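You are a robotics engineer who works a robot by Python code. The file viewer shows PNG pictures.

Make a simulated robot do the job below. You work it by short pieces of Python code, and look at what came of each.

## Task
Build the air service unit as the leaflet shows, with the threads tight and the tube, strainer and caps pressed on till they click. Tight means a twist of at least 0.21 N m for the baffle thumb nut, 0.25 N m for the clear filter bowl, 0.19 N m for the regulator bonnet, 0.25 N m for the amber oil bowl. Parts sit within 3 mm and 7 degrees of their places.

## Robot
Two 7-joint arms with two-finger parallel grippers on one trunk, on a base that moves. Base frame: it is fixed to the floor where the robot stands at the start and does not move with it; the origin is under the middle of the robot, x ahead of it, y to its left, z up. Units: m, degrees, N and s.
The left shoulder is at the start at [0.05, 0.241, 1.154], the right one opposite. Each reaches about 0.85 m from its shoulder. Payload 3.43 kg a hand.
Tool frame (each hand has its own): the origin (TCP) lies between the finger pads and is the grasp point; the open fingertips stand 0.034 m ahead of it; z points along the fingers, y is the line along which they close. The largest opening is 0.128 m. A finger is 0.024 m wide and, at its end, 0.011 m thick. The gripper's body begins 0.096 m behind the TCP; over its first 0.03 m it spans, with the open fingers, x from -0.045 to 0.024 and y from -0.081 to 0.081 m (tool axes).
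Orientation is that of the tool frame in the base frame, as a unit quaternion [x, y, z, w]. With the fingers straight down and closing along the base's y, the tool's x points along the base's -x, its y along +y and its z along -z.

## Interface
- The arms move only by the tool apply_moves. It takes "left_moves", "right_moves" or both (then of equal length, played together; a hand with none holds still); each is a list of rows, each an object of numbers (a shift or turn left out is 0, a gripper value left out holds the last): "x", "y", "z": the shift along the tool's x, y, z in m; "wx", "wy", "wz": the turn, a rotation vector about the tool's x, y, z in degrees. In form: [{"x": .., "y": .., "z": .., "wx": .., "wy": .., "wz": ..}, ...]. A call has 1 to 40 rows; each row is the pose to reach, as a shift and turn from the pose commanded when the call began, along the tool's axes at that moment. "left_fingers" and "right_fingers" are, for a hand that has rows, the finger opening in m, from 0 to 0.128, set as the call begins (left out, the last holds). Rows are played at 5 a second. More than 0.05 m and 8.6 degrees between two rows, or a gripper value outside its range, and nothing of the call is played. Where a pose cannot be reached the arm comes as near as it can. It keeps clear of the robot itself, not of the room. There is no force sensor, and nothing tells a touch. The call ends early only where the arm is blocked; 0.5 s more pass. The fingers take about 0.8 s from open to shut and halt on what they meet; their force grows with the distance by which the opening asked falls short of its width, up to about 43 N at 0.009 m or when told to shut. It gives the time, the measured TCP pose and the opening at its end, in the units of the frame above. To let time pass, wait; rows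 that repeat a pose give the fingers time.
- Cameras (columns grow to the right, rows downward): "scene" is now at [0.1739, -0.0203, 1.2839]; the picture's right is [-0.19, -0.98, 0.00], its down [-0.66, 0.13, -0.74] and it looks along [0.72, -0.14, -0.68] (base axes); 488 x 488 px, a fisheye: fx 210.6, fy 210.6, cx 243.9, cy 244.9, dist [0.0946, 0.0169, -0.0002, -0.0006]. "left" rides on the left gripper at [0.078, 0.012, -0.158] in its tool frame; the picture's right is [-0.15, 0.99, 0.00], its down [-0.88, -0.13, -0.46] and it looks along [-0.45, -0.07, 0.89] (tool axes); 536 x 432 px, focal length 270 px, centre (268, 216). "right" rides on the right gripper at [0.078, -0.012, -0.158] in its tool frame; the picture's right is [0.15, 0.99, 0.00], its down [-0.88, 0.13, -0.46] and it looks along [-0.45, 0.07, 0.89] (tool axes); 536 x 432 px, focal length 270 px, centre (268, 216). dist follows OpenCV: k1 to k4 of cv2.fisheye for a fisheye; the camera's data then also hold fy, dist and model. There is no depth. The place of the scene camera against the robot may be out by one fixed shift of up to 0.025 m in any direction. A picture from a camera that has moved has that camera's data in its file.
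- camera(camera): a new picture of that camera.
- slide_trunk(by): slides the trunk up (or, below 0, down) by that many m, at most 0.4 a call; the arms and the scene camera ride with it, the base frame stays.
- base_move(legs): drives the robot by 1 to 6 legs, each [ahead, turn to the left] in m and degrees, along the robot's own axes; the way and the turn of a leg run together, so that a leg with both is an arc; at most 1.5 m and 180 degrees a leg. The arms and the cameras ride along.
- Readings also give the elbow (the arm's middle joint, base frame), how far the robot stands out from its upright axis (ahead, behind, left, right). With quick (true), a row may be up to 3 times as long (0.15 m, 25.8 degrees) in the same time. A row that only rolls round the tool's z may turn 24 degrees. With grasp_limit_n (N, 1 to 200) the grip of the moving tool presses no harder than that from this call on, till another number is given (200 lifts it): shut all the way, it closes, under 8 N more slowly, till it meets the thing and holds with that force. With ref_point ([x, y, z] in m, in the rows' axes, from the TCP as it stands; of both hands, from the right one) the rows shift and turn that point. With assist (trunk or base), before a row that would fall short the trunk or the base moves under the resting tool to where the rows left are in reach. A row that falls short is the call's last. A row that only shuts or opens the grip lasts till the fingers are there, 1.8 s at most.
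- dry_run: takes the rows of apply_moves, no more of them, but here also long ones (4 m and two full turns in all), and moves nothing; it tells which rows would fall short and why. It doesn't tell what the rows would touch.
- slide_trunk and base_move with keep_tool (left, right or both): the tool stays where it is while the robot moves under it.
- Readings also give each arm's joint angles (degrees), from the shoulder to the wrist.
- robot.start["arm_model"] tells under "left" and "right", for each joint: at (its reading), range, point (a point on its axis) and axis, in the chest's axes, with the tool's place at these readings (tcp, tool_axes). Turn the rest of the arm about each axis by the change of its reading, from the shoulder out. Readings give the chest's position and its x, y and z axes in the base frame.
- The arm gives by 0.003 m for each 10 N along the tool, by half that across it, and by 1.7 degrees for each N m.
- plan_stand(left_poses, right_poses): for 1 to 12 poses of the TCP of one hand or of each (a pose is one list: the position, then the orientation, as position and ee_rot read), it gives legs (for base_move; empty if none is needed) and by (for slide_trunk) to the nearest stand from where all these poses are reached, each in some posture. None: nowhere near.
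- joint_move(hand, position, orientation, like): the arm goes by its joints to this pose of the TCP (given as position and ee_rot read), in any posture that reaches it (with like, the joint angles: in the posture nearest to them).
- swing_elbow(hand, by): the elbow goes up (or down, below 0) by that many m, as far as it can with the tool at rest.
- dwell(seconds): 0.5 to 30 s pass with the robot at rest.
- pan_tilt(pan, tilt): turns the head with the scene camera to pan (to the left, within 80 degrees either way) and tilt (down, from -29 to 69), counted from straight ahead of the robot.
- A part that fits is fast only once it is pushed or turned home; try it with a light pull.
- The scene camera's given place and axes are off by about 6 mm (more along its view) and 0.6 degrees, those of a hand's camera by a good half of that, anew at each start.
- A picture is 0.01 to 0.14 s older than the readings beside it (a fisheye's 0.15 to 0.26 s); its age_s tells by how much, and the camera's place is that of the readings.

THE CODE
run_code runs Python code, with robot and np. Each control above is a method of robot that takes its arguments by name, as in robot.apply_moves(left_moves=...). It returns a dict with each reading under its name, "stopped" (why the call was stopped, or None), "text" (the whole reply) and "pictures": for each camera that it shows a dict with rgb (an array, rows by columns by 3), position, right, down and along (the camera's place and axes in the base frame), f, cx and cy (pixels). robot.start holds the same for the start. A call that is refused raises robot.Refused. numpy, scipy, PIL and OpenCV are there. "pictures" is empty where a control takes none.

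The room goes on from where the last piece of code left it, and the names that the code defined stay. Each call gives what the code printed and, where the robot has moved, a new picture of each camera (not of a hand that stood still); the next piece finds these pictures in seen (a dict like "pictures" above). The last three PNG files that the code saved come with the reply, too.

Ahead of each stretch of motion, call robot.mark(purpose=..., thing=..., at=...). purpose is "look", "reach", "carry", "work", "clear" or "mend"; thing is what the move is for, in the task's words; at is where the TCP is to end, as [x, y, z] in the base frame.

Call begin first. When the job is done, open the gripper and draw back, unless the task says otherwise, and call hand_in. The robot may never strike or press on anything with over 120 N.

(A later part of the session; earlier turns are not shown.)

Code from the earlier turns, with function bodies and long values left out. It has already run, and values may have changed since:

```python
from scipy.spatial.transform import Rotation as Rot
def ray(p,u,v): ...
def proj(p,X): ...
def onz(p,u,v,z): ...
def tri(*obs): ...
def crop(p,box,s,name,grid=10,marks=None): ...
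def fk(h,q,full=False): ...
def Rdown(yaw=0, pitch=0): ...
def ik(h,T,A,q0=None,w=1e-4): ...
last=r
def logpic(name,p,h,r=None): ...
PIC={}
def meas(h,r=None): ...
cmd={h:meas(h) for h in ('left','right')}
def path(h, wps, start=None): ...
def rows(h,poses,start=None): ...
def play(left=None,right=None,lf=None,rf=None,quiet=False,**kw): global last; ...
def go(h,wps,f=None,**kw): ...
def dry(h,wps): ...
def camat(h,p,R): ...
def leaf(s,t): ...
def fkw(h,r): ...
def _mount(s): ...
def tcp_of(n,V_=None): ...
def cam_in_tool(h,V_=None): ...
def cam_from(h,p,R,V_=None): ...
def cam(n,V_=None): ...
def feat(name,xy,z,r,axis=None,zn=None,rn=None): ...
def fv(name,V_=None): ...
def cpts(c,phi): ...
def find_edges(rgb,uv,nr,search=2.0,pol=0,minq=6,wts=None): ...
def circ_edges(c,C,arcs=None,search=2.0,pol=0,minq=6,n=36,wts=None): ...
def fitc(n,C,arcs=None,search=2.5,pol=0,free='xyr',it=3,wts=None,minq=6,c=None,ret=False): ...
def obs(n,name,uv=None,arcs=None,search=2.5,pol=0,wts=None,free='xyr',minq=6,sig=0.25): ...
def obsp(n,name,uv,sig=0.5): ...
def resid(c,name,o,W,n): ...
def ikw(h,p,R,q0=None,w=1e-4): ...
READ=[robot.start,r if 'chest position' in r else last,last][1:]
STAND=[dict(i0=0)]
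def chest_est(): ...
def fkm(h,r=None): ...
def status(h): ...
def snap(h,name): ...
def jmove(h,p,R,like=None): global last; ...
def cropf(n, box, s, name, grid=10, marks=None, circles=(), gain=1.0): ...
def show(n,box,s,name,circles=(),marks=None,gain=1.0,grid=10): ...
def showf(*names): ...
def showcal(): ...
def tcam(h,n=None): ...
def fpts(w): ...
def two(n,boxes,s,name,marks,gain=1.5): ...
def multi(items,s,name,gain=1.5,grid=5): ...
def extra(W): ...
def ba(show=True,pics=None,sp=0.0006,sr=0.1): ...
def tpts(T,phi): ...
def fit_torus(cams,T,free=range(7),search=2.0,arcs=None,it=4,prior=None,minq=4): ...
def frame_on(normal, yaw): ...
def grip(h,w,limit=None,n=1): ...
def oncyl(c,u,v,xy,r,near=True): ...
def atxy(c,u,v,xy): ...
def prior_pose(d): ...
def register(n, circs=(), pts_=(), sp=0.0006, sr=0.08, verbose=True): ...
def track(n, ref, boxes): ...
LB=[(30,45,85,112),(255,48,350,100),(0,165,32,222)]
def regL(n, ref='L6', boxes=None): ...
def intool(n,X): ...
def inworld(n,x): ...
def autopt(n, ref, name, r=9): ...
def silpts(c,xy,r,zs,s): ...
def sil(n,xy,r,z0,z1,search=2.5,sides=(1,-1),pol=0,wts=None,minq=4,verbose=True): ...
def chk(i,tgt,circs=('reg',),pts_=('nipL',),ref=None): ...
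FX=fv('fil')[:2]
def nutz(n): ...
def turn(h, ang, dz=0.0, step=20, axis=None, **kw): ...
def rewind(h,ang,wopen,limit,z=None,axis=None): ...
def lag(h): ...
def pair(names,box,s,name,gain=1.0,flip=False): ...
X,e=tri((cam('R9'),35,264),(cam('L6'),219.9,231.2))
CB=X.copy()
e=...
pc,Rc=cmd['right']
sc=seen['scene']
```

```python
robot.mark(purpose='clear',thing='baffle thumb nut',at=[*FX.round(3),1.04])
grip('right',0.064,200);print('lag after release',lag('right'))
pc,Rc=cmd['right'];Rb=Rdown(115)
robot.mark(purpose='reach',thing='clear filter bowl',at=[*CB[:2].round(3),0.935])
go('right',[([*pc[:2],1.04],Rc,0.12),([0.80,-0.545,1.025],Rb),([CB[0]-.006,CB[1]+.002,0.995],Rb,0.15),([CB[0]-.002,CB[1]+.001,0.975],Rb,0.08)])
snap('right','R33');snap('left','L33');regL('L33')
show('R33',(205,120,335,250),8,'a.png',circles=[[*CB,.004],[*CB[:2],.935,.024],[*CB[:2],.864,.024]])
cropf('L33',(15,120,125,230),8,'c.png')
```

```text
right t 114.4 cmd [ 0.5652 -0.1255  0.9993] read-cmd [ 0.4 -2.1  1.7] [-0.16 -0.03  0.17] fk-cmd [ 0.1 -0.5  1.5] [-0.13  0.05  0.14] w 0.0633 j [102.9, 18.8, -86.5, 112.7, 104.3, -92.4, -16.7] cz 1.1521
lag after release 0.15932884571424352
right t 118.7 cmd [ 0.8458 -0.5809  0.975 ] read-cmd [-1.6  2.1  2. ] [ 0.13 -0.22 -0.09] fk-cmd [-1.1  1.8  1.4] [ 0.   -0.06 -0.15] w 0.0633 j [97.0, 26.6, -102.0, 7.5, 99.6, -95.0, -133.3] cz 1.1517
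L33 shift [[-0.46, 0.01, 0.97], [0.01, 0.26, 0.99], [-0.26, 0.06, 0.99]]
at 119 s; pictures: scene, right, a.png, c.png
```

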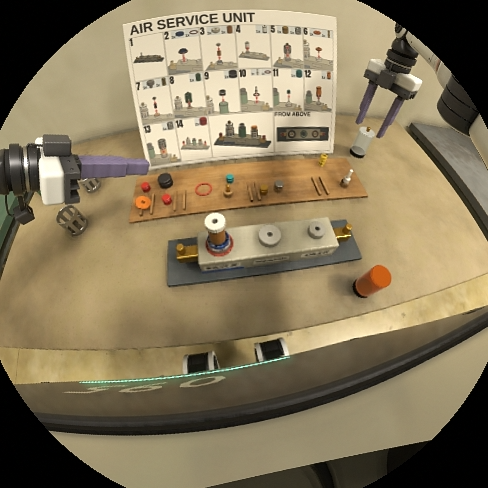

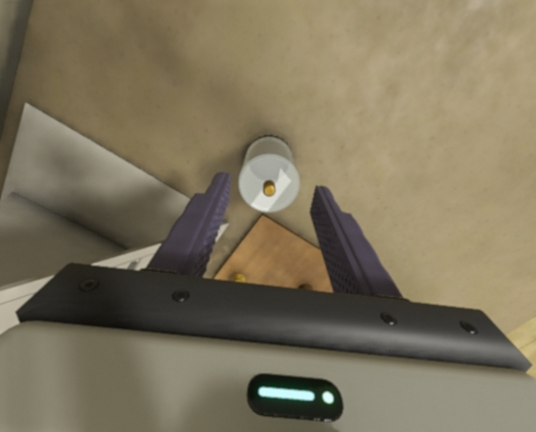

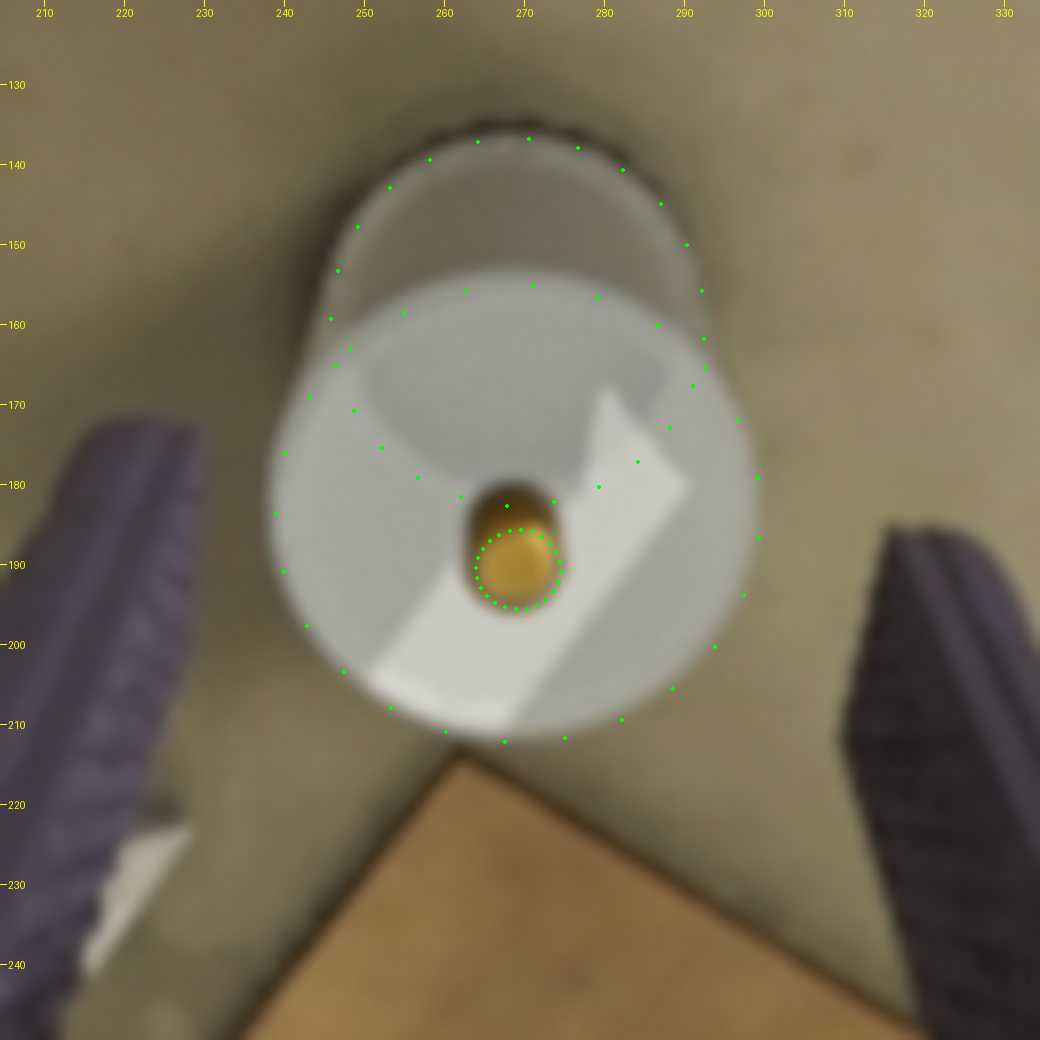

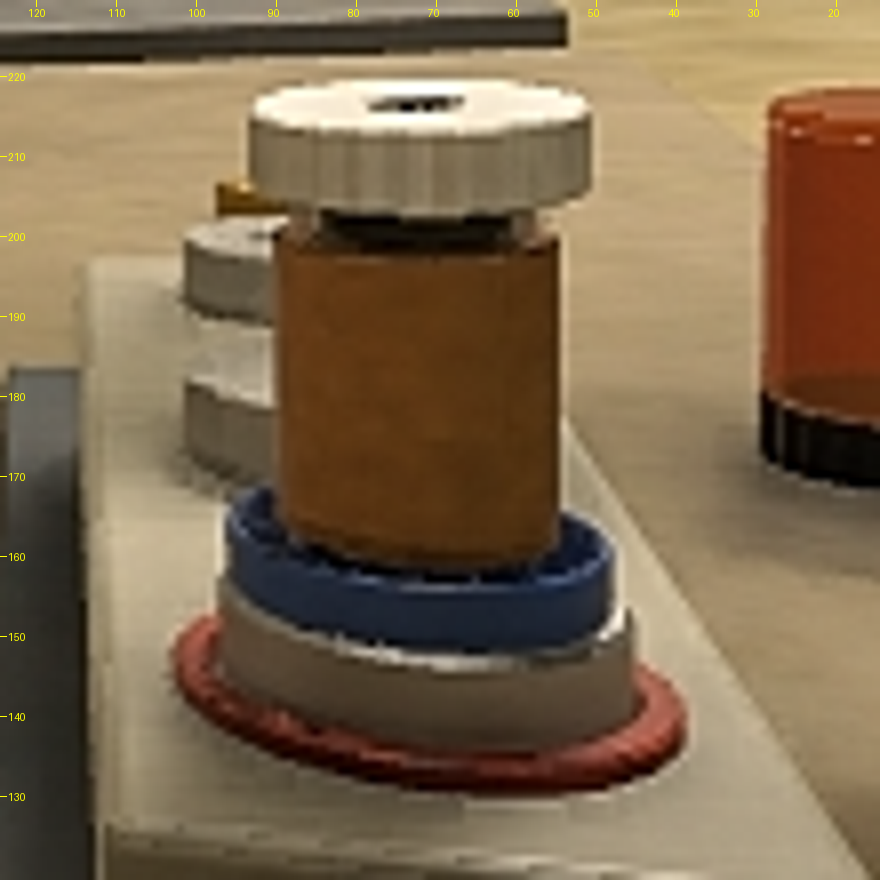

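```python
CB=onz(cam('R33'),268.9,190.3,0.9469);print(CB)
pc,Rc=cmd['right']
go('right',[([CB[0]+.0003,CB[1]-.0005,0.96],Rc,0.05),([CB[0]+.0003,CB[1]-.0005,0.936],Rc,0.06)])
snap('right','R34a');pt,Rt=tcp_of('R34a');C=fitc('R34a',[*CB,.0045],pol=1,search=2,arcs=[(30,200)]);print(C*1000,intool('R34a',C[:3])*1000)
show('R34a',(205,130,335,260),7,'a.png',circles=[[*CB,.0045],[*CB[:2],.935,.024],[*CB[:2],.864,.024]])
```

```text
[ 0.84826229 -0.5820632   0.9469    ]
right t 119.1 cmd [ 0.8486 -0.5826  0.936 ] read-cmd [-3.5  3.5 36.7] [ 0.1  -0.06 -0.09] fk-cmd [-3.9  4.  36.5] [ 0.01  0.12 -0.04] w 0.0633 j [96.6, 26.6, -101.8, 7.6, 99.5, -94.8, -133.3] cz 1.1518
[ 851.54001514 -585.26998042  946.9           4.44341584] [ 8.57465375 -3.29367292 14.87168055]
at 119 s; pictures: scene, right, a.png
```

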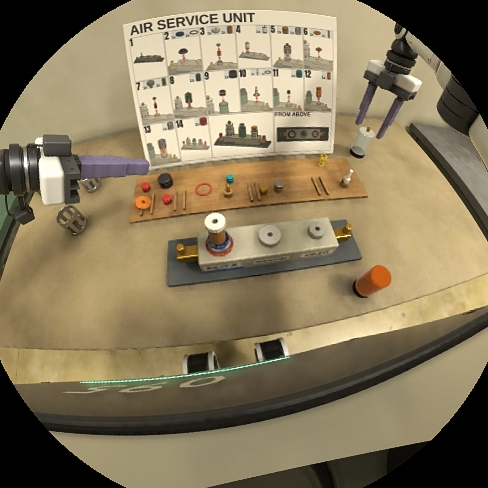

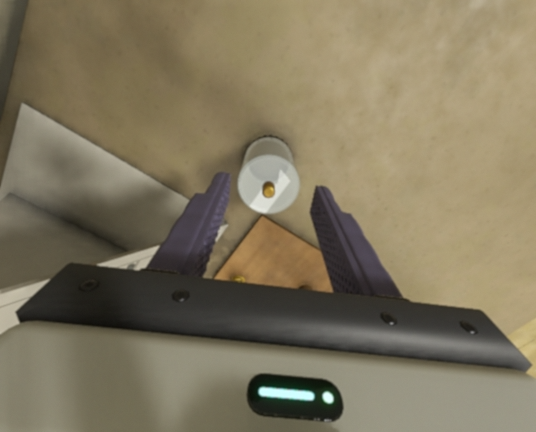

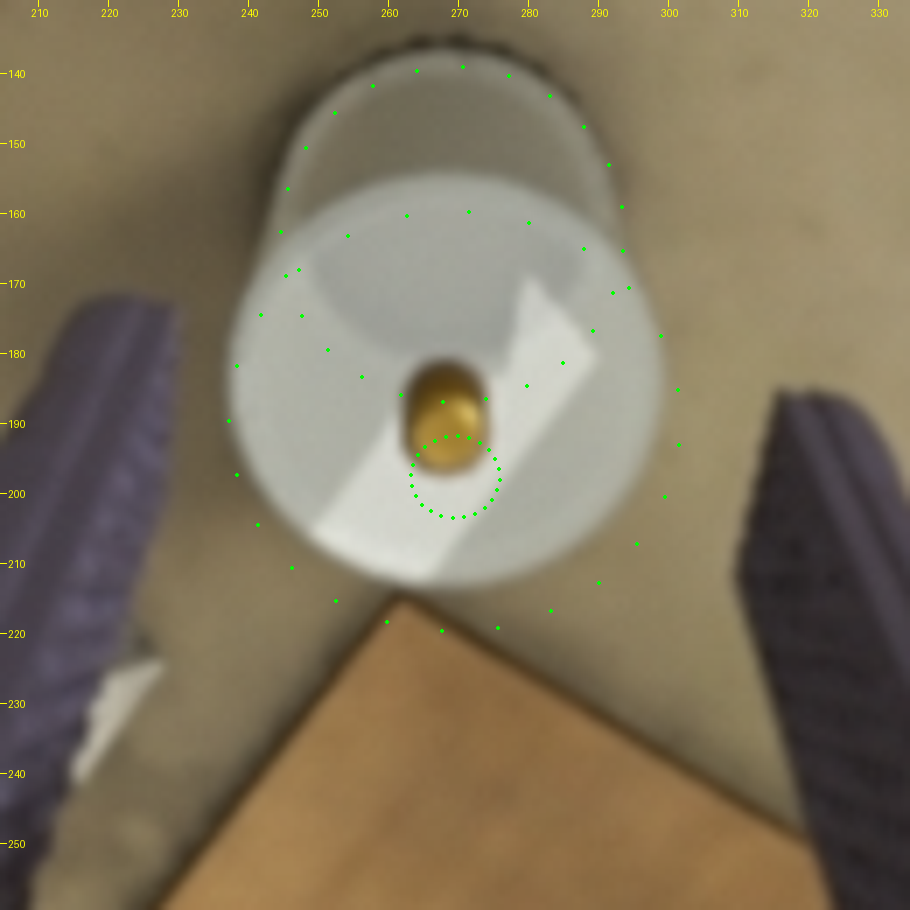

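```python
print(last['text']);print([k for k in last])
```

```text
clock: 119.1
left_position: [0.6893, 0.013, 1.0077]
left_ee_rot: [0.429, 0.777, -0.224, 0.403]
left_width: 0.0
left_joint angles: [115.0, 65.0, -120.5, 125.3, 98.1, -23.0, -4.5]
left_elbow: [0.4092, 0.4072, 1.2019]
right_position: [0.8451, -0.5791, 0.9727]
right_ee_rot: [0.843, -0.538, 0.0, -0.001]
right_width: 0.0633
right_joint angles: [96.6, 26.6, -101.8, 7.6, 99.5, -94.8, -133.3]
right_elbow: [0.5654, -0.467, 1.1791]
right hand out of reach, approached as far as the arm can: row 2 (row 2: the arm is stretched; short by 0.008 m and 0.0 degrees)
right joints allow a turn about the tool's z of: [300.0, -40.0]
trunk travel left (down, up): [-0.323, 0.078]
robot x, y, heading: [0.2282, -0.1076, 1.0]
stands out: [0.679, 0.28, 0.583, 0.57]
chest position: [0.2293, -0.1083, 1.1518]
chest axes: [[0.9999, 0.0156, -0.0001], [-0.0156, 0.9999, 0.0001], [0.0001, -0.0001, 1.0]]
head pan, tilt: [-11.1, 62.0]
['stopped', 'text', 'clock', 'left_position', 'left_ee_rot', 'left_width', 'left_joint angles', 'left_elbow', 'right_position', 'right_ee_rot', 'right_width', 'right_joint angles', 'right_elbow', 'right hand out of reach, approached as far as the arm can', "right joints allow a turn about the tool's z of", 'trunk travel left (down, up)', 'robot x, y, heading', 'stands out', 'chest position', 'chest axes', 'head pan, tilt', 'pictures']
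at 119 s; pictures: none, as the robot has not moved
```

```python
def short():
    return [(k,v) for k,v in last.items() if isinstance(v,str) and k!='text' and k!='stopped']
def play(left=None,right=None,lf=None,rf=None,quiet=False,**kw):
    global last
    P_={h:list(x) for h,x in (('left',left),('right',right)) if x}
    n=max(len(x) for x in P_.values())
    for h in P_: P_[h]+= [P_[h][-1]]*(n-len(P_[h]))
    for s in range(0,n,40):
        a=dict(kw)
        for h in P_: a[h+'_moves']=rows(h,P_[h][s:s+40])
        if lf is not None: a['left_fingers']=lf
        if rf is not None: a['right_fingers']=rf
        last=robot.apply_moves(**a);READ.append(last)
        for h in P_: cmd[h]=P_[h][s:s+40][-1]
        if last['stopped'] or short():
            print('STOPPED',last['stopped']);print(last['text'])
            for h in P_: status(h); cmd[h]=meas(h)
            raise RuntimeError('call ended early')
    if not quiet:
        for h in P_: status(h)
    return True
def basemove(legs,**kw):
    global last
    last=robot.base_move(legs=legs,**kw);READ.append(last);STAND.append(dict(i0=len(READ)-1));print(last['text'])
    for h in ('left','right'):
        p,R=meas(h);pf,Rf_=fkm(h);cmd[h]=((p+pf)/2,Rot.concatenate([R,Rf_]).mean())
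robot.mark(purpose='reach',thing='clear filter bowl',at=[*CB[:2].round(3),0.936])
basemove([[0.02,0]],keep_tool='both')
snap('right','R35');snap('left','L35')
show('R35',(205,130,335,260),7,'a.png',circles=[[*CB,.0045],[*CB[:2],.935,.024],[*CB[:2],.864,.024]])
print(track('L35','L33',LB))
```

```text
clock: 120.6
left_position: [0.6893, 0.0135, 1.0073]
left_ee_rot: [0.429, 0.777, -0.225, 0.402]
left_width: 0.0
left_joint angles: [116.0, 67.6, -121.4, 129.5, 93.1, -23.5, 0.1]
left_elbow: [0.4136, 0.4184, 1.2053]
right_position: [0.8464, -0.5791, 0.9728]
right_ee_rot: [0.843, -0.538, 0.0, -0.001]
right_width: 0.0633
right_joint angles: [99.6, 40.8, -101.1, 35.2, 98.1, -93.1, -120.0]
right_elbow: [0.5478, -0.5369, 1.19]
trunk travel left (down, up): [-0.324, 0.077]
robot x, y, heading: [0.243, -0.1092, 0.8]
stands out: [0.66, 0.28, 0.589, 0.57]
chest position: [0.2474, -0.1093, 1.1518]
chest axes: [[0.9999, 0.0156, -0.0004], [-0.0156, 0.9999, 0.0], [0.0004, 0.0, 1.0]]
head pan, tilt: [-11.1, 62.0]
[[-0.23130417  0.57083893  0.99402088]
 [-0.15330505  0.30464554  0.99804469]
 [-0.15872458  0.35211182  0.99533192]]
at 121 s; pictures: scene, a.png
```

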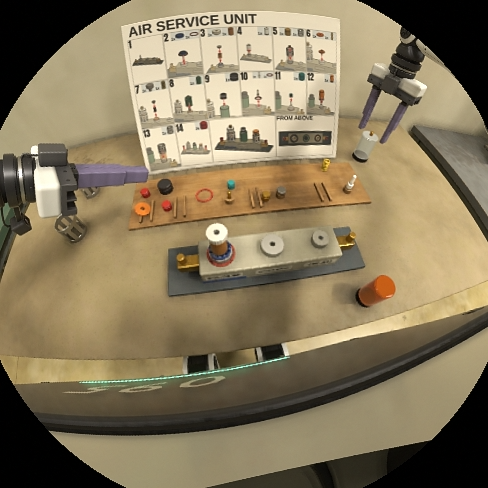

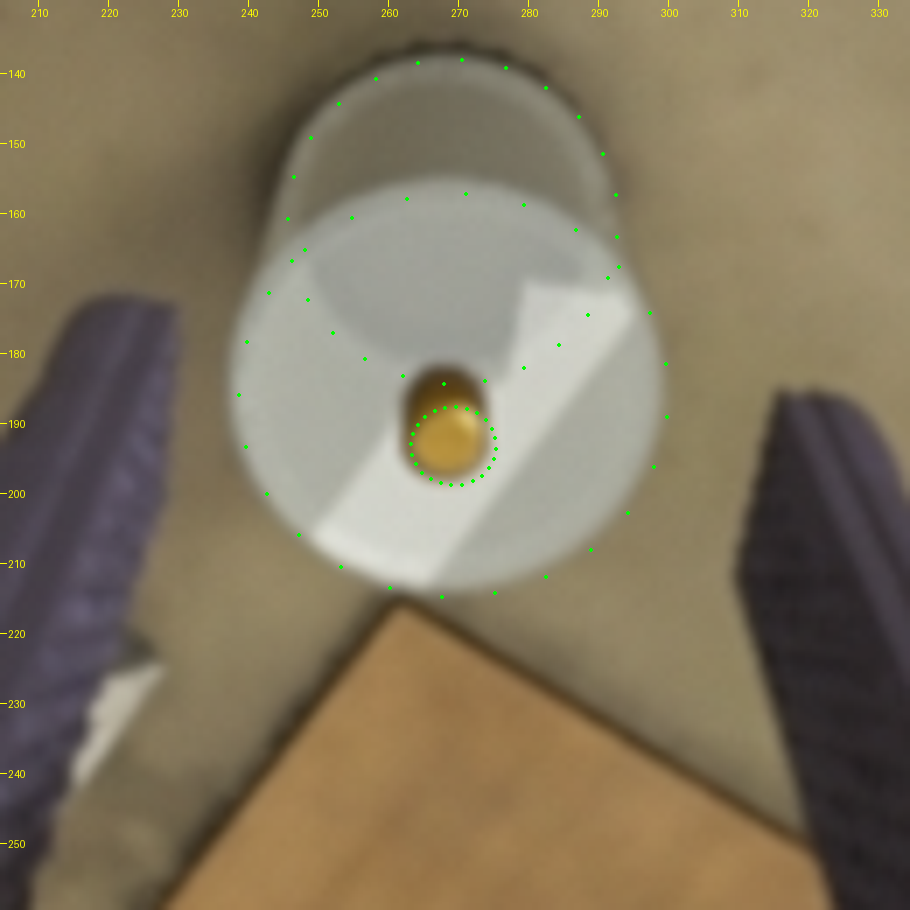

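```python
d=CB-onz(cam('R35'),268.1,192.4,0.9469);pt,Rt=tcp_of('R35');pt=pt+d;print(pt)
cmd['right']=(pt,Rdown(115))
pc,Rc=cmd['right']
go('right',[([*CB[:2],0.962],Rc,0.04),([*CB[:2],0.936],Rc,0.06)])
snap('right','R36');C=fitc('R36',[*CB,.0045],pol=1,search=2,arcs=[(30,200)]);print(C*1000,intool('R36',C[:3])*1000)
show('R36',(205,130,335,260),7,'a.png',circles=[[*CB,.0045],[*CB[:2],.935,.024],[*CB[:2],.864,.024]])
```

```text
[ 0.84428405 -0.57976841  0.97258759]
right t 122.1 cmd [ 0.8483 -0.5821  0.936 ] read-cmd [-0.1 -1.4  0.2] [ 0.1  -0.06 -0.09] fk-cmd [ 0.3 -0.7 -1.8] [ 0.04  0.06 -0.08] w 0.0633 j [95.0, 40.1, -99.9, 33.3, 97.7, -89.6, -121.2] cz 1.1518
[ 848.61222728 -582.12970718  946.9           4.88197922] [ -0.59919628  -0.46630384 -11.33072481]
at 122 s; pictures: scene, right, a.png
```

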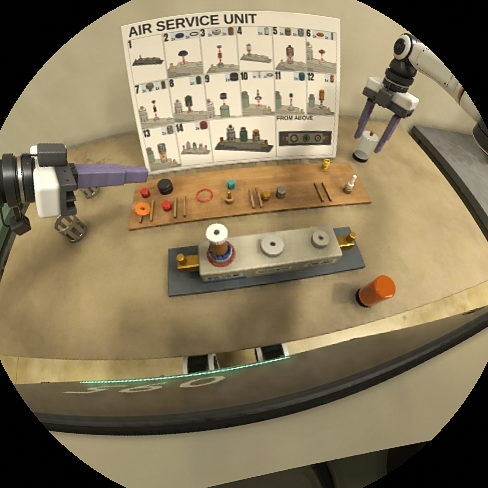

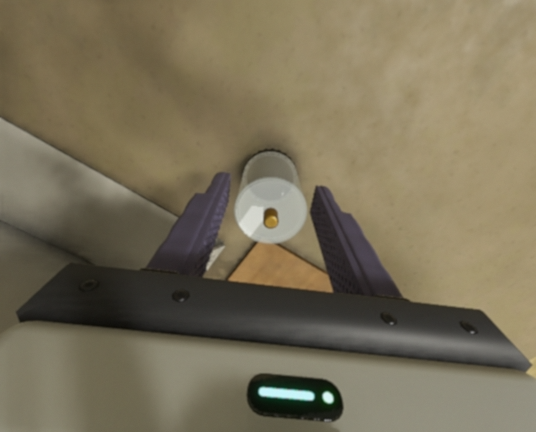

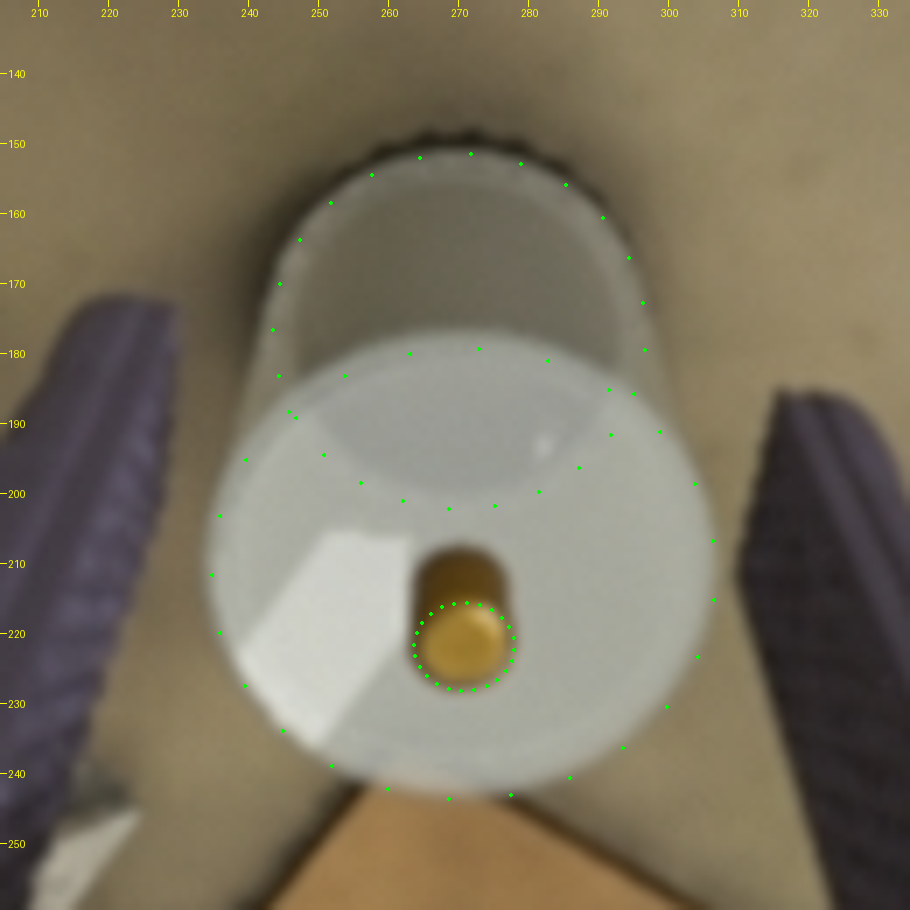

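```python
grip('right',0.0,20)
snap('right','R37');pc,Rc=cmd['right'];FX=fv('fil')[:2]
robot.mark(purpose='carry',thing='clear filter bowl',at=[*FX.round(3),1.0])
Rs=Rdown(256)
wp=[([pc[0]-.002,pc[1]+.001,0.965],Rc,0.08),([0.80,-0.54,1.05],Rdown(135),0.2),([FX[0]+.02,FX[1]-.03,1.10],Rdown(245)),([*FX,1.095],Rs,0.15),([*FX,1.069],Rs,0.06)]
dry('right',wp);go('right',wp)
snap('right','R38');snap('left','L38');regL('L38')
pt,Rt=tcp_of('R38')
show('R38',(205,130,335,260),7,'a.png',circles=[[*FX,pt[2]+.0113,.0045],[*FX,pt[2]-.001,.024],[*FX,pt[2]-.072,.024]])
cropf('L38',(20,170,130,300),8,'b.png')
```

```text
right t 123.7 cmd [ 0.8483 -0.5821  0.936 ] read-cmd [-0.1 -1.5  0.3] [ 0.1  -0.06 -0.09] fk-cmd [ 0.2 -1.2 -1.7] [ 0.04  0.05 -0.08] w 0.0478 j [95.0, 40.1, -99.9, 33.2, 97.7, -89.6, -121.3] cz 1.1518
every row is in reach
right t 128.9 cmd [ 0.5654 -0.1257  1.069 ] read-cmd [ 1.1  1.3 -0.2] [ 0.14 -0.18 -0.29] fk-cmd [1.9 0.3 0.7] [ 0.14 -0.18 -0.26] w 0.0478 j [111.5, 18.3, -81.9, 110.9, 114.3, -95.9, -159.5] cz 1.1534
L38 shift [[-0.31, 0.44, 0.96], [-0.19, 0.35, 1.0], [-0.17, 0.16, 0.99]]
at 129 s; pictures: scene, right, a.png, b.png
```

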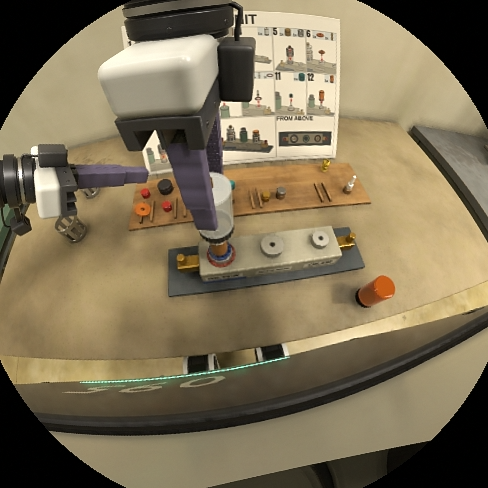

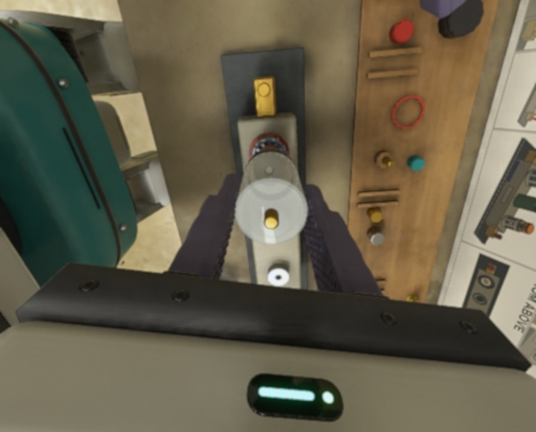

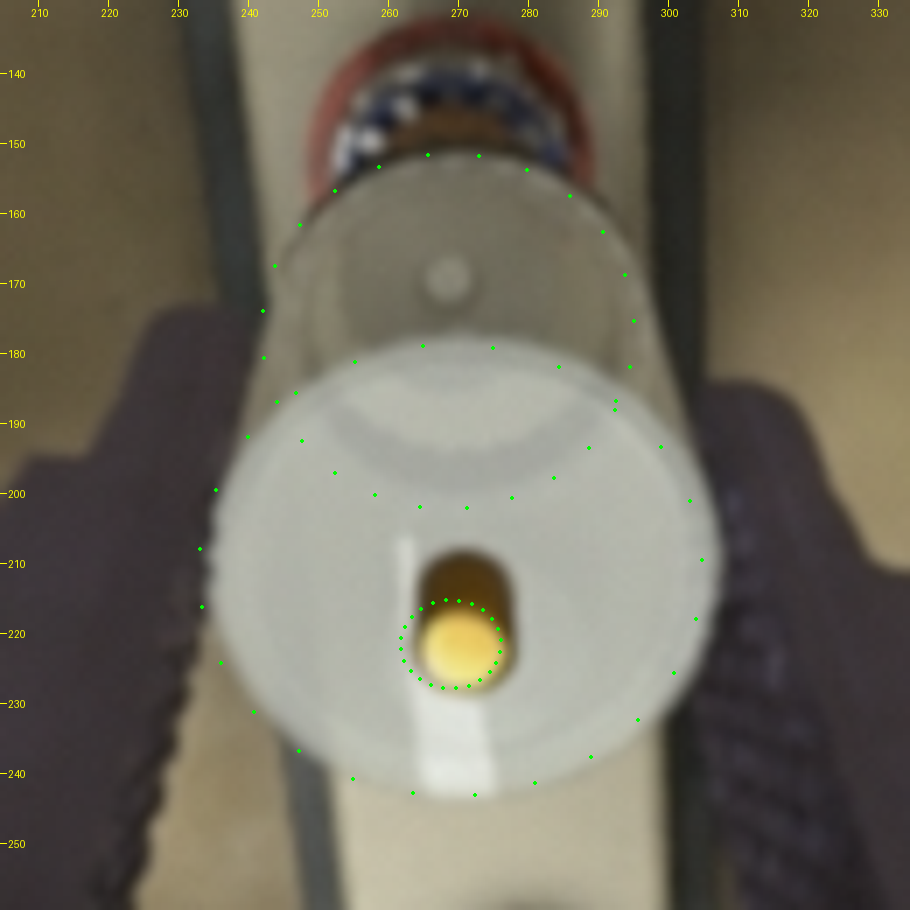

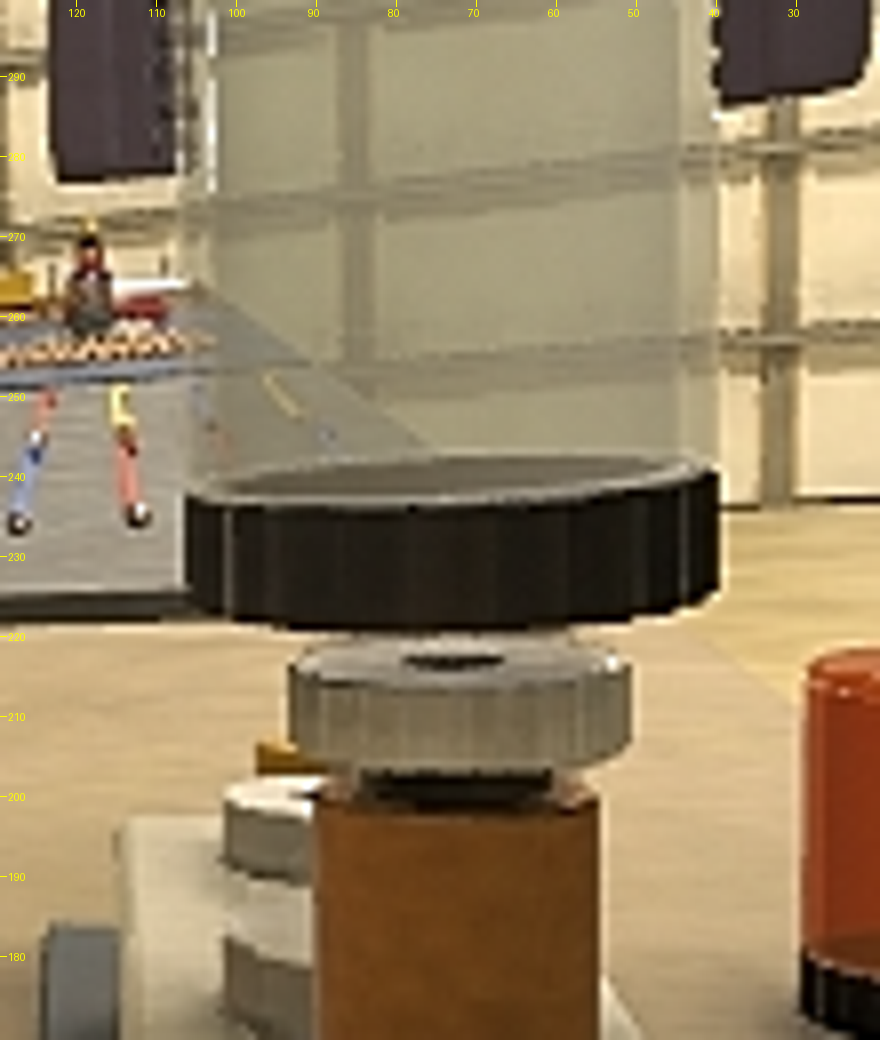

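```python
register('R38',['nipL','oil',('strain',dict(pol=0,wts=(1,-1,-1)))]);pt,Rt=tcp_of('R38');print(pt*1000)
sil('L38',FX,.0156,.970,.975);sil('L38',FX,.0245,.990,.997,search=3)
zb=oncyl(cam('L38'),70,220.7,FX,.0247)[2];zc=oncyl(cam('L38'),70,236.2,FX,.0243)[2];print('collar',zb,zc,pt[2]-zb)
Cd=fitc('R38',[*FX,pt[2]+.0113,.0045],pol=1,search=2.5,arcs=[(180,360)]);print(Cd*1000,intool('R38',Cd[:3])*1000)
Cc=fitc('R38',[FX[0]+.001,FX[1],zc,.0208],pol=1,search=2,arcs=[(20,160)],minq=2);print(Cc*1000,intool('R38',Cc[:3])*1000)
Ct=fitc('R38',[FX[0]+.001,FX[1],pt[2]-.002,.024],pol=-1,search=3,minq=2);print(Ct*1000,intool('R38',Ct[:3])*1000)
print([atxy(cam('L38'),u,246,FX) for u in (106.4,102,45,39.7)])
```

```text
R38 reg [-0.31 -0.05 -0.03] [ 0.04 -0.04 -0.06] [('nipL', 36, 0.21), ('oil', 36, 0.54), ('strain', 36, 0.2)]
[ 566.62155986 -125.34989391 1069.5887266 ]
L38 sil [ 565.16 -125.7 ] r 15.97 across [ 0.99 -0.14]
L38 sil [ 566.57 -125.89] r 24.62 across [ 0.99 -0.14]
collar 0.9854219285030602 0.9983887949856908 0.08416679809897987
[ 566.19270047 -126.60614245 1080.8887266     4.87668372] [ -1.28001827  -0.07391018 -11.30522761]
[ 567.30766407 -125.7571883   998.38879499   21.57536094] [-0.49749517  0.57303078 71.20035831]
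[ 566.42114809 -125.9988415  1067.5887266    24.43357371] [-0.68601873 -0.03890646  1.99728877]
[array([ 0.59079145, -0.1271506 ,  1.00639329]), array([ 0.58722453, -0.12721175,  1.0060741 ]), array([ 0.54598145, -0.12164749,  1.0029349 ]), array([ 0.54264558, -0.12066999,  1.00272737])]
at 129 s; pictures: none, as the robot has not moved
```

```python
held=intool('R38',[.5667,-.1259,zb])
pc,Rc=cmd['right']
go('right',[([pc[0]-.001,pc[1]+.0002,1.06],Rc,0.04),([pc[0]-.001,pc[1]+.0002,1.012],Rc,0.06)])
snap('right','R39');snap('left','L39');regL('L39');register('R39',['nipL',('strain',dict(pol=0,wts=(1,-1,-1)))])
print('off',(inworld('R39',held)-[*FX,.9184])*1000)
sil('L39',FX,.0194,.913,.917);sil('L39',FX,.0245,.932,.939,search=3)
cropf('L39',(20,120,130,200),10,'b.png')
```

```text
right t 130.8 cmd [ 0.5644 -0.1255  1.012 ] read-cmd [2.7 0.6 0.8] [ 0.14 -0.18 -0.29] fk-cmd [2.2 0.6 1.3] [ 0.1  -0.1  -0.32] w 0.0478 j [106.7, 18.6, -87.1, 115.3, 107.7, -90.5, -157.6] cz 1.1527
L39 shift [[-0.34, 0.11, 0.95], [-0.24, 0.13, 1.0], [-0.44, -0.14, 0.87]]
R39 reg [-0.34  0.46  0.27] [-0.   -0.   -0.06] [('nipL', 36, 0.17), ('strain', 36, 0.24)]
off [ 0.88674243  0.73894931 10.58335868]
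L39 sil [ 565.64 -125.76] r 19.9 across [ 0.99 -0.14]
L39 sil [ 566.33 -125.86] r 24.65 across [ 0.99 -0.14]
at 131 s; pictures: scene, right, b.png
```

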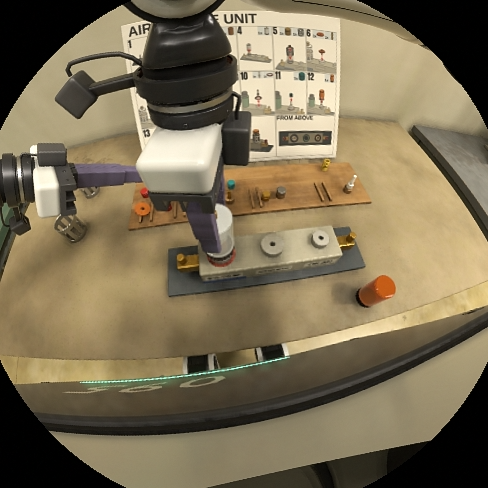

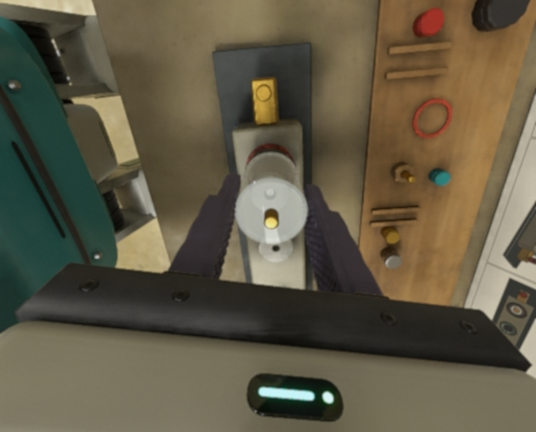

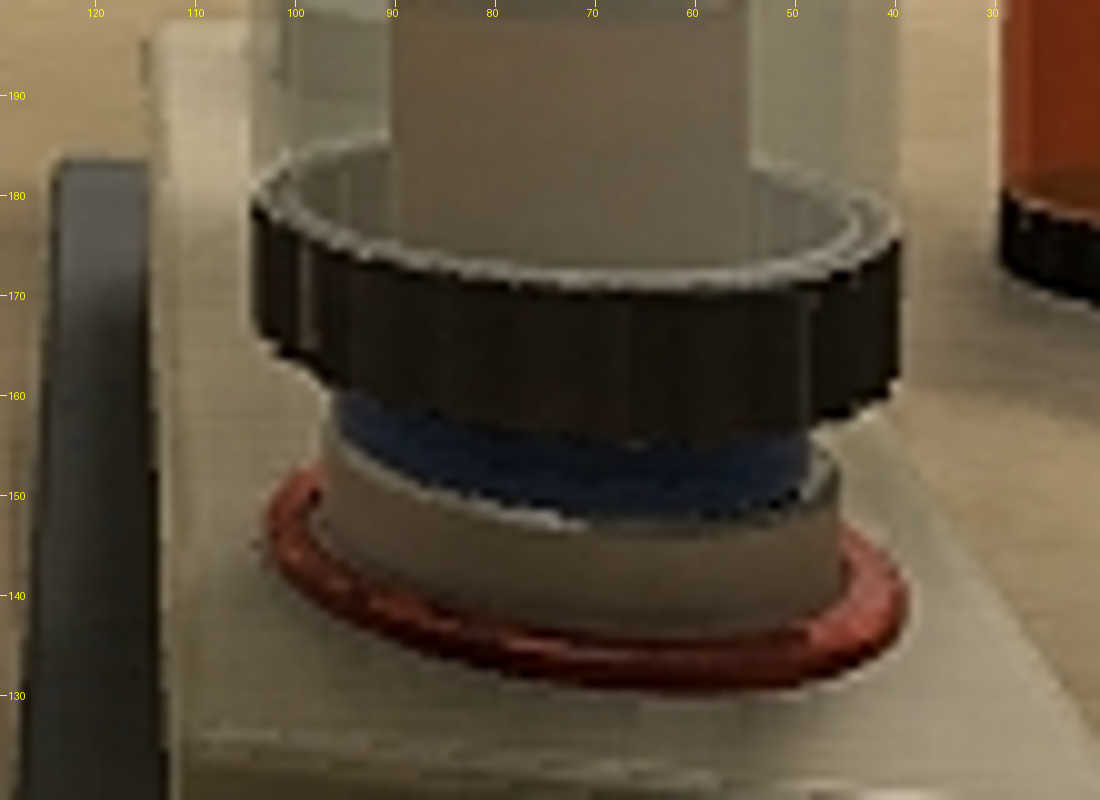

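```python
pc,Rc=cmd['right'];p1=pc+[-.0008,-.0006,-.003]
robot.mark(purpose='work',thing='clear filter bowl',at=[*FX.round(3),0.994])
go('right',[(p1,Rc,0.01),([*p1[:2],0.997],Rc,0.015)])
def colz(n,xy,r=.0245,z0=None):
    C=fitc(n,[*xy,z0,r],arcs=[(40,130)],pol=1,search=4,free='z');return C[2]*1000
snap('right','R40');PIC['R40']['contact']=True;snap('left','L40');regL('L40');register('R40',['nipL',('strain',dict(pol=0,wts=(1,-1,-1)))])
print('off',(inworld('R40',held)-[*FX,.9184])*1000)
sil('L40',FX,.0245,.92,.926,search=3)
print([oncyl(cam('L40'),64,v,FX,.0245)[2] for v in (140,150,160)])
cropf('L40',(20,120,130,200),10,'b.png')
```

```text
right t 132.5 cmd [ 0.5636 -0.1261  0.997 ] read-cmd [3.1 1.8 3.2] [ 0.32 -0.04 -0.29] fk-cmd [2.4 1.  3.5] [ 0.19 -0.07 -0.32] w 0.0478 j [105.3, 18.7, -88.1, 116.2, 105.9, -89.5, -157.1] cz 1.1529
L40 shift [[-0.37, 0.18, 0.97], [-0.29, 0.25, 1.0], [-0.74, -0.06, 0.75]]
R40 reg [-0.43  0.6   0.07] [ 0.01  0.01 -0.  ] [('nipL', 36, 0.16), ('strain', 36, 0.17)]
off [ 0.26917846  0.93627986 -2.39627809]
L40 sil [ 565.4  -125.73] r 24.47 across [ 0.99 -0.14]
[np.float64(0.9141922443438859), np.float64(0.9233703907393149), np.float64(0.9324412847520942)]
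at 133 s; pictures: scene, right, b.png
```

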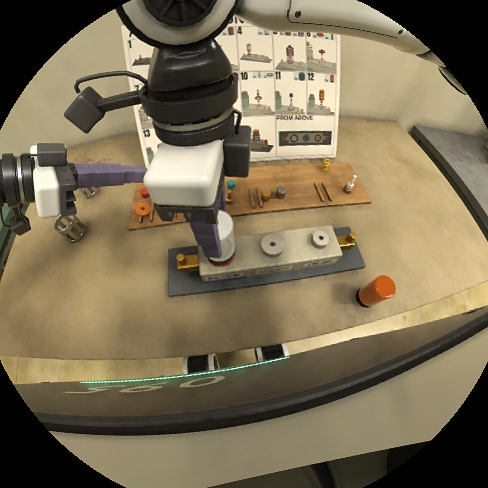

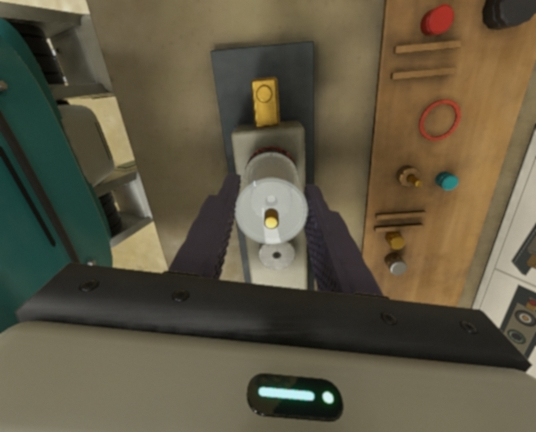

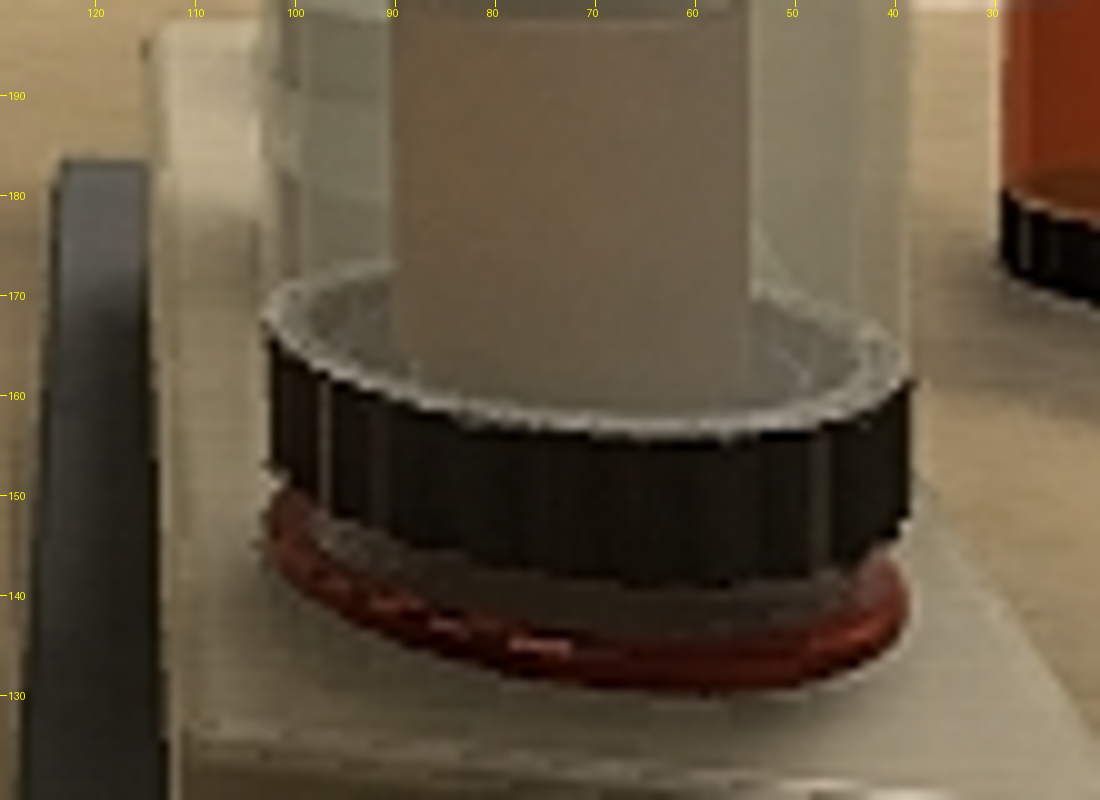

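```python
def axis_cmd(h,off): p,R=cmd[h];return (p+R.apply([off[0],off[1],0]))[:2]
print(held*1000)
try: turn('right',180,0.001,axis=axis_cmd('right',(-.0005,.0001)))
except robot.Refused as e:
    print('refused',e);turn('right',180,0.001)
snap('right','R41');snap('left','L41');regL('L41')
def coltop(n,z0,xy=None,r=.0245,arcs=((60,120),)):
    C=fitc(n,[*(FX if xy is None else xy),z0,r],arcs=list(arcs),pol=-1,search=3,free='z',minq=10);return round(C[2]*1000,2)
print(coltop('L40',.9284),coltop('L41',.9275),lag('right'))
cropf('L41',(20,120,130,200),10,'b.png')
```

```text
[-8.35977950e-01 -1.54195742e-02  8.41644793e+01]
right t 134.9 cmd [ 0.5635 -0.1271  0.996 ] read-cmd [2.2 0.4 3.2] [-0.16  0.02  0.1 ] fk-cmd [1.6 0.5 3.5] [-0.08  0.02  0.12] w 0.0478 j [125.0, 16.3, -106.8, 116.4, 118.8, -71.5, 15.0] cz 1.1534
L41 shift [[0.1, -0.16, 0.97], [0.03, -0.06, 1.0], [-0.62, -0.13, 0.75]]
928.76 927.67 0.11090185665652066
at 135 s; pictures: scene, right, b.png
```

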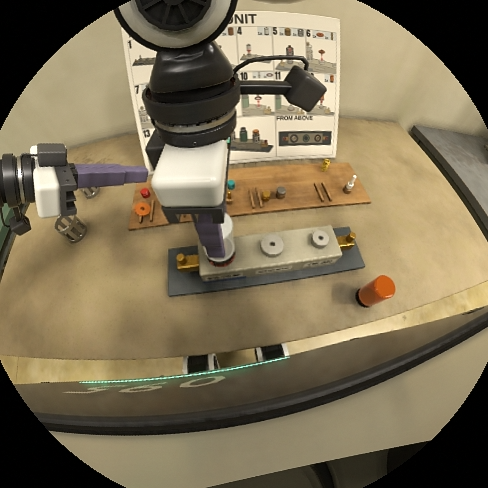

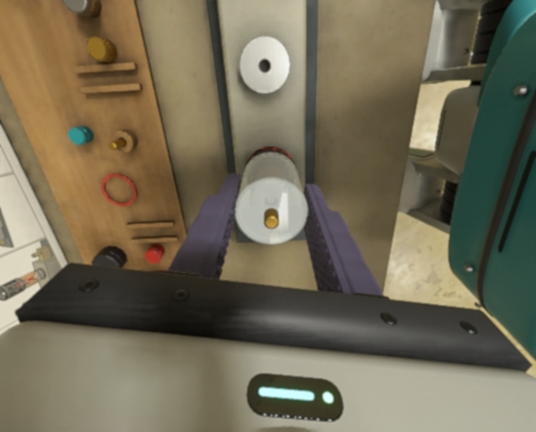

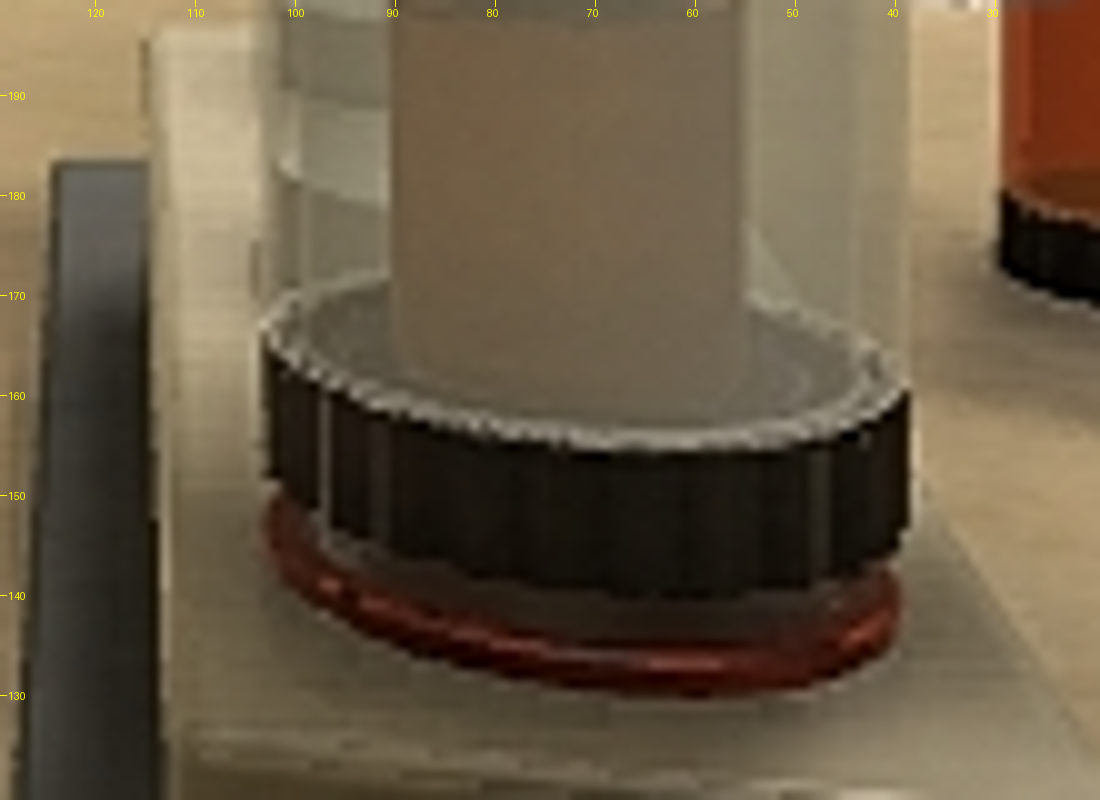

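```python
turn('right',150,0.0005,axis=axis_cmd('right',(-.0005,.0001)))
snap('left','L42');regL('L42');print(coltop('L42',.927),lag('right'))
pc,Rc=cmd['right'];AXc=axis_cmd('right',(-.0005,.0001));print(AXc)
rewind('right',330,0.058,20,z=0.9975,axis=AXc)
tot=0
for a in (150,90,90):
    turn('right',a,a/360*0.002,axis=AXc);tot+=a;lg=lag('right');print(tot,'lag',round(lg,2))
    if lg>0.5: break
snap('right','R43');snap('left','L43');regL('L43');print(coltop('L43',.925))
cropf('L43',(20,120,130,200),10,'b.png')
```

```text
right t 137.0 cmd [ 0.5633 -0.1262  0.9955] read-cmd [1.  2.6 2.9] [0.23 0.11 0.1 ] fk-cmd [2.5 1.  2.6] [0.26 0.02 0.19] w 0.0478 j [145.3, 6.3, -125.7, 116.3, 140.3, -53.3, 148.4] cz 1.1519
L42 shift [[0.74, -0.05, 0.79], [0.08, 0.24, 0.99], [-0.2, -0.09, 0.74]]
926.91 0.14551183036830068
[ 0.56353209 -0.12663214]
right t 141.2 cmd [ 0.5636 -0.1261  0.9975] read-cmd [4.2 0.9 0.8] [-0.   -0.   -0.06] fk-cmd [ 3.4 -0.1  0.8] [-0.05  0.02  0.01] w 0.0577 j [103.0, 18.7, -86.2, 116.1, 104.6, -91.7, -157.1] cz 1.1517
right t 142.6 cmd [ 0.5636 -0.1261  0.9975] read-cmd [1.1 0.2 0.9] [-0.07  0.09 -0.06] fk-cmd [2.6 0.2 0.7] [-0.08  0.12  0.01] w 0.0479 j [103.0, 18.6, -86.2, 116.1, 104.7, -91.7, -157.0] cz 1.1517
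right t 144.8 cmd [ 0.5638 -0.1271  0.9967] read-cmd [1.9 1.9 1.5] [ 0.16  0.02 -0.06] fk-cmd [2.1 1.4 0.5] [0.12 0.03 0.03] w 0.0479 j [116.6, 18.1, -99.3, 116.4, 112.7, -78.6, -11.2] cz 1.1526
150 lag -0.02
right t 146.3 cmd [ 0.5631 -0.1269  0.9962] read-cmd [2.6 1.6 1.5] [ 0.05 -0.34 -0.13] fk-cmd [ 2.4  0.9 -0.2] [-0.01 -0.38 -0.18] w 0.0479 j [129.1, 14.8, -110.9, 116.8, 121.5, -67.2, 73.5] cz 1.1524
240 lag -0.16
right t 147.9 cmd [ 0.5633 -0.1262  0.9957] read-cmd [2.  1.7 0.1] [ 0.23  0.11 -0.31] fk-cmd [2.8 0.6 0.3] [ 0.24  0.04 -0.22] w 0.0479 j [144.2, 6.9, -125.1, 116.5, 138.7, -53.7, 150.0] cz 1.1521
330 lag -0.27
L43 shift [[-0.33, 0.1, 0.81], [-0.26, 0.45, 0.99], [-0.72, 0.01, 0.73]]
925.2
at 148 s; pictures: scene, right, b.png
```

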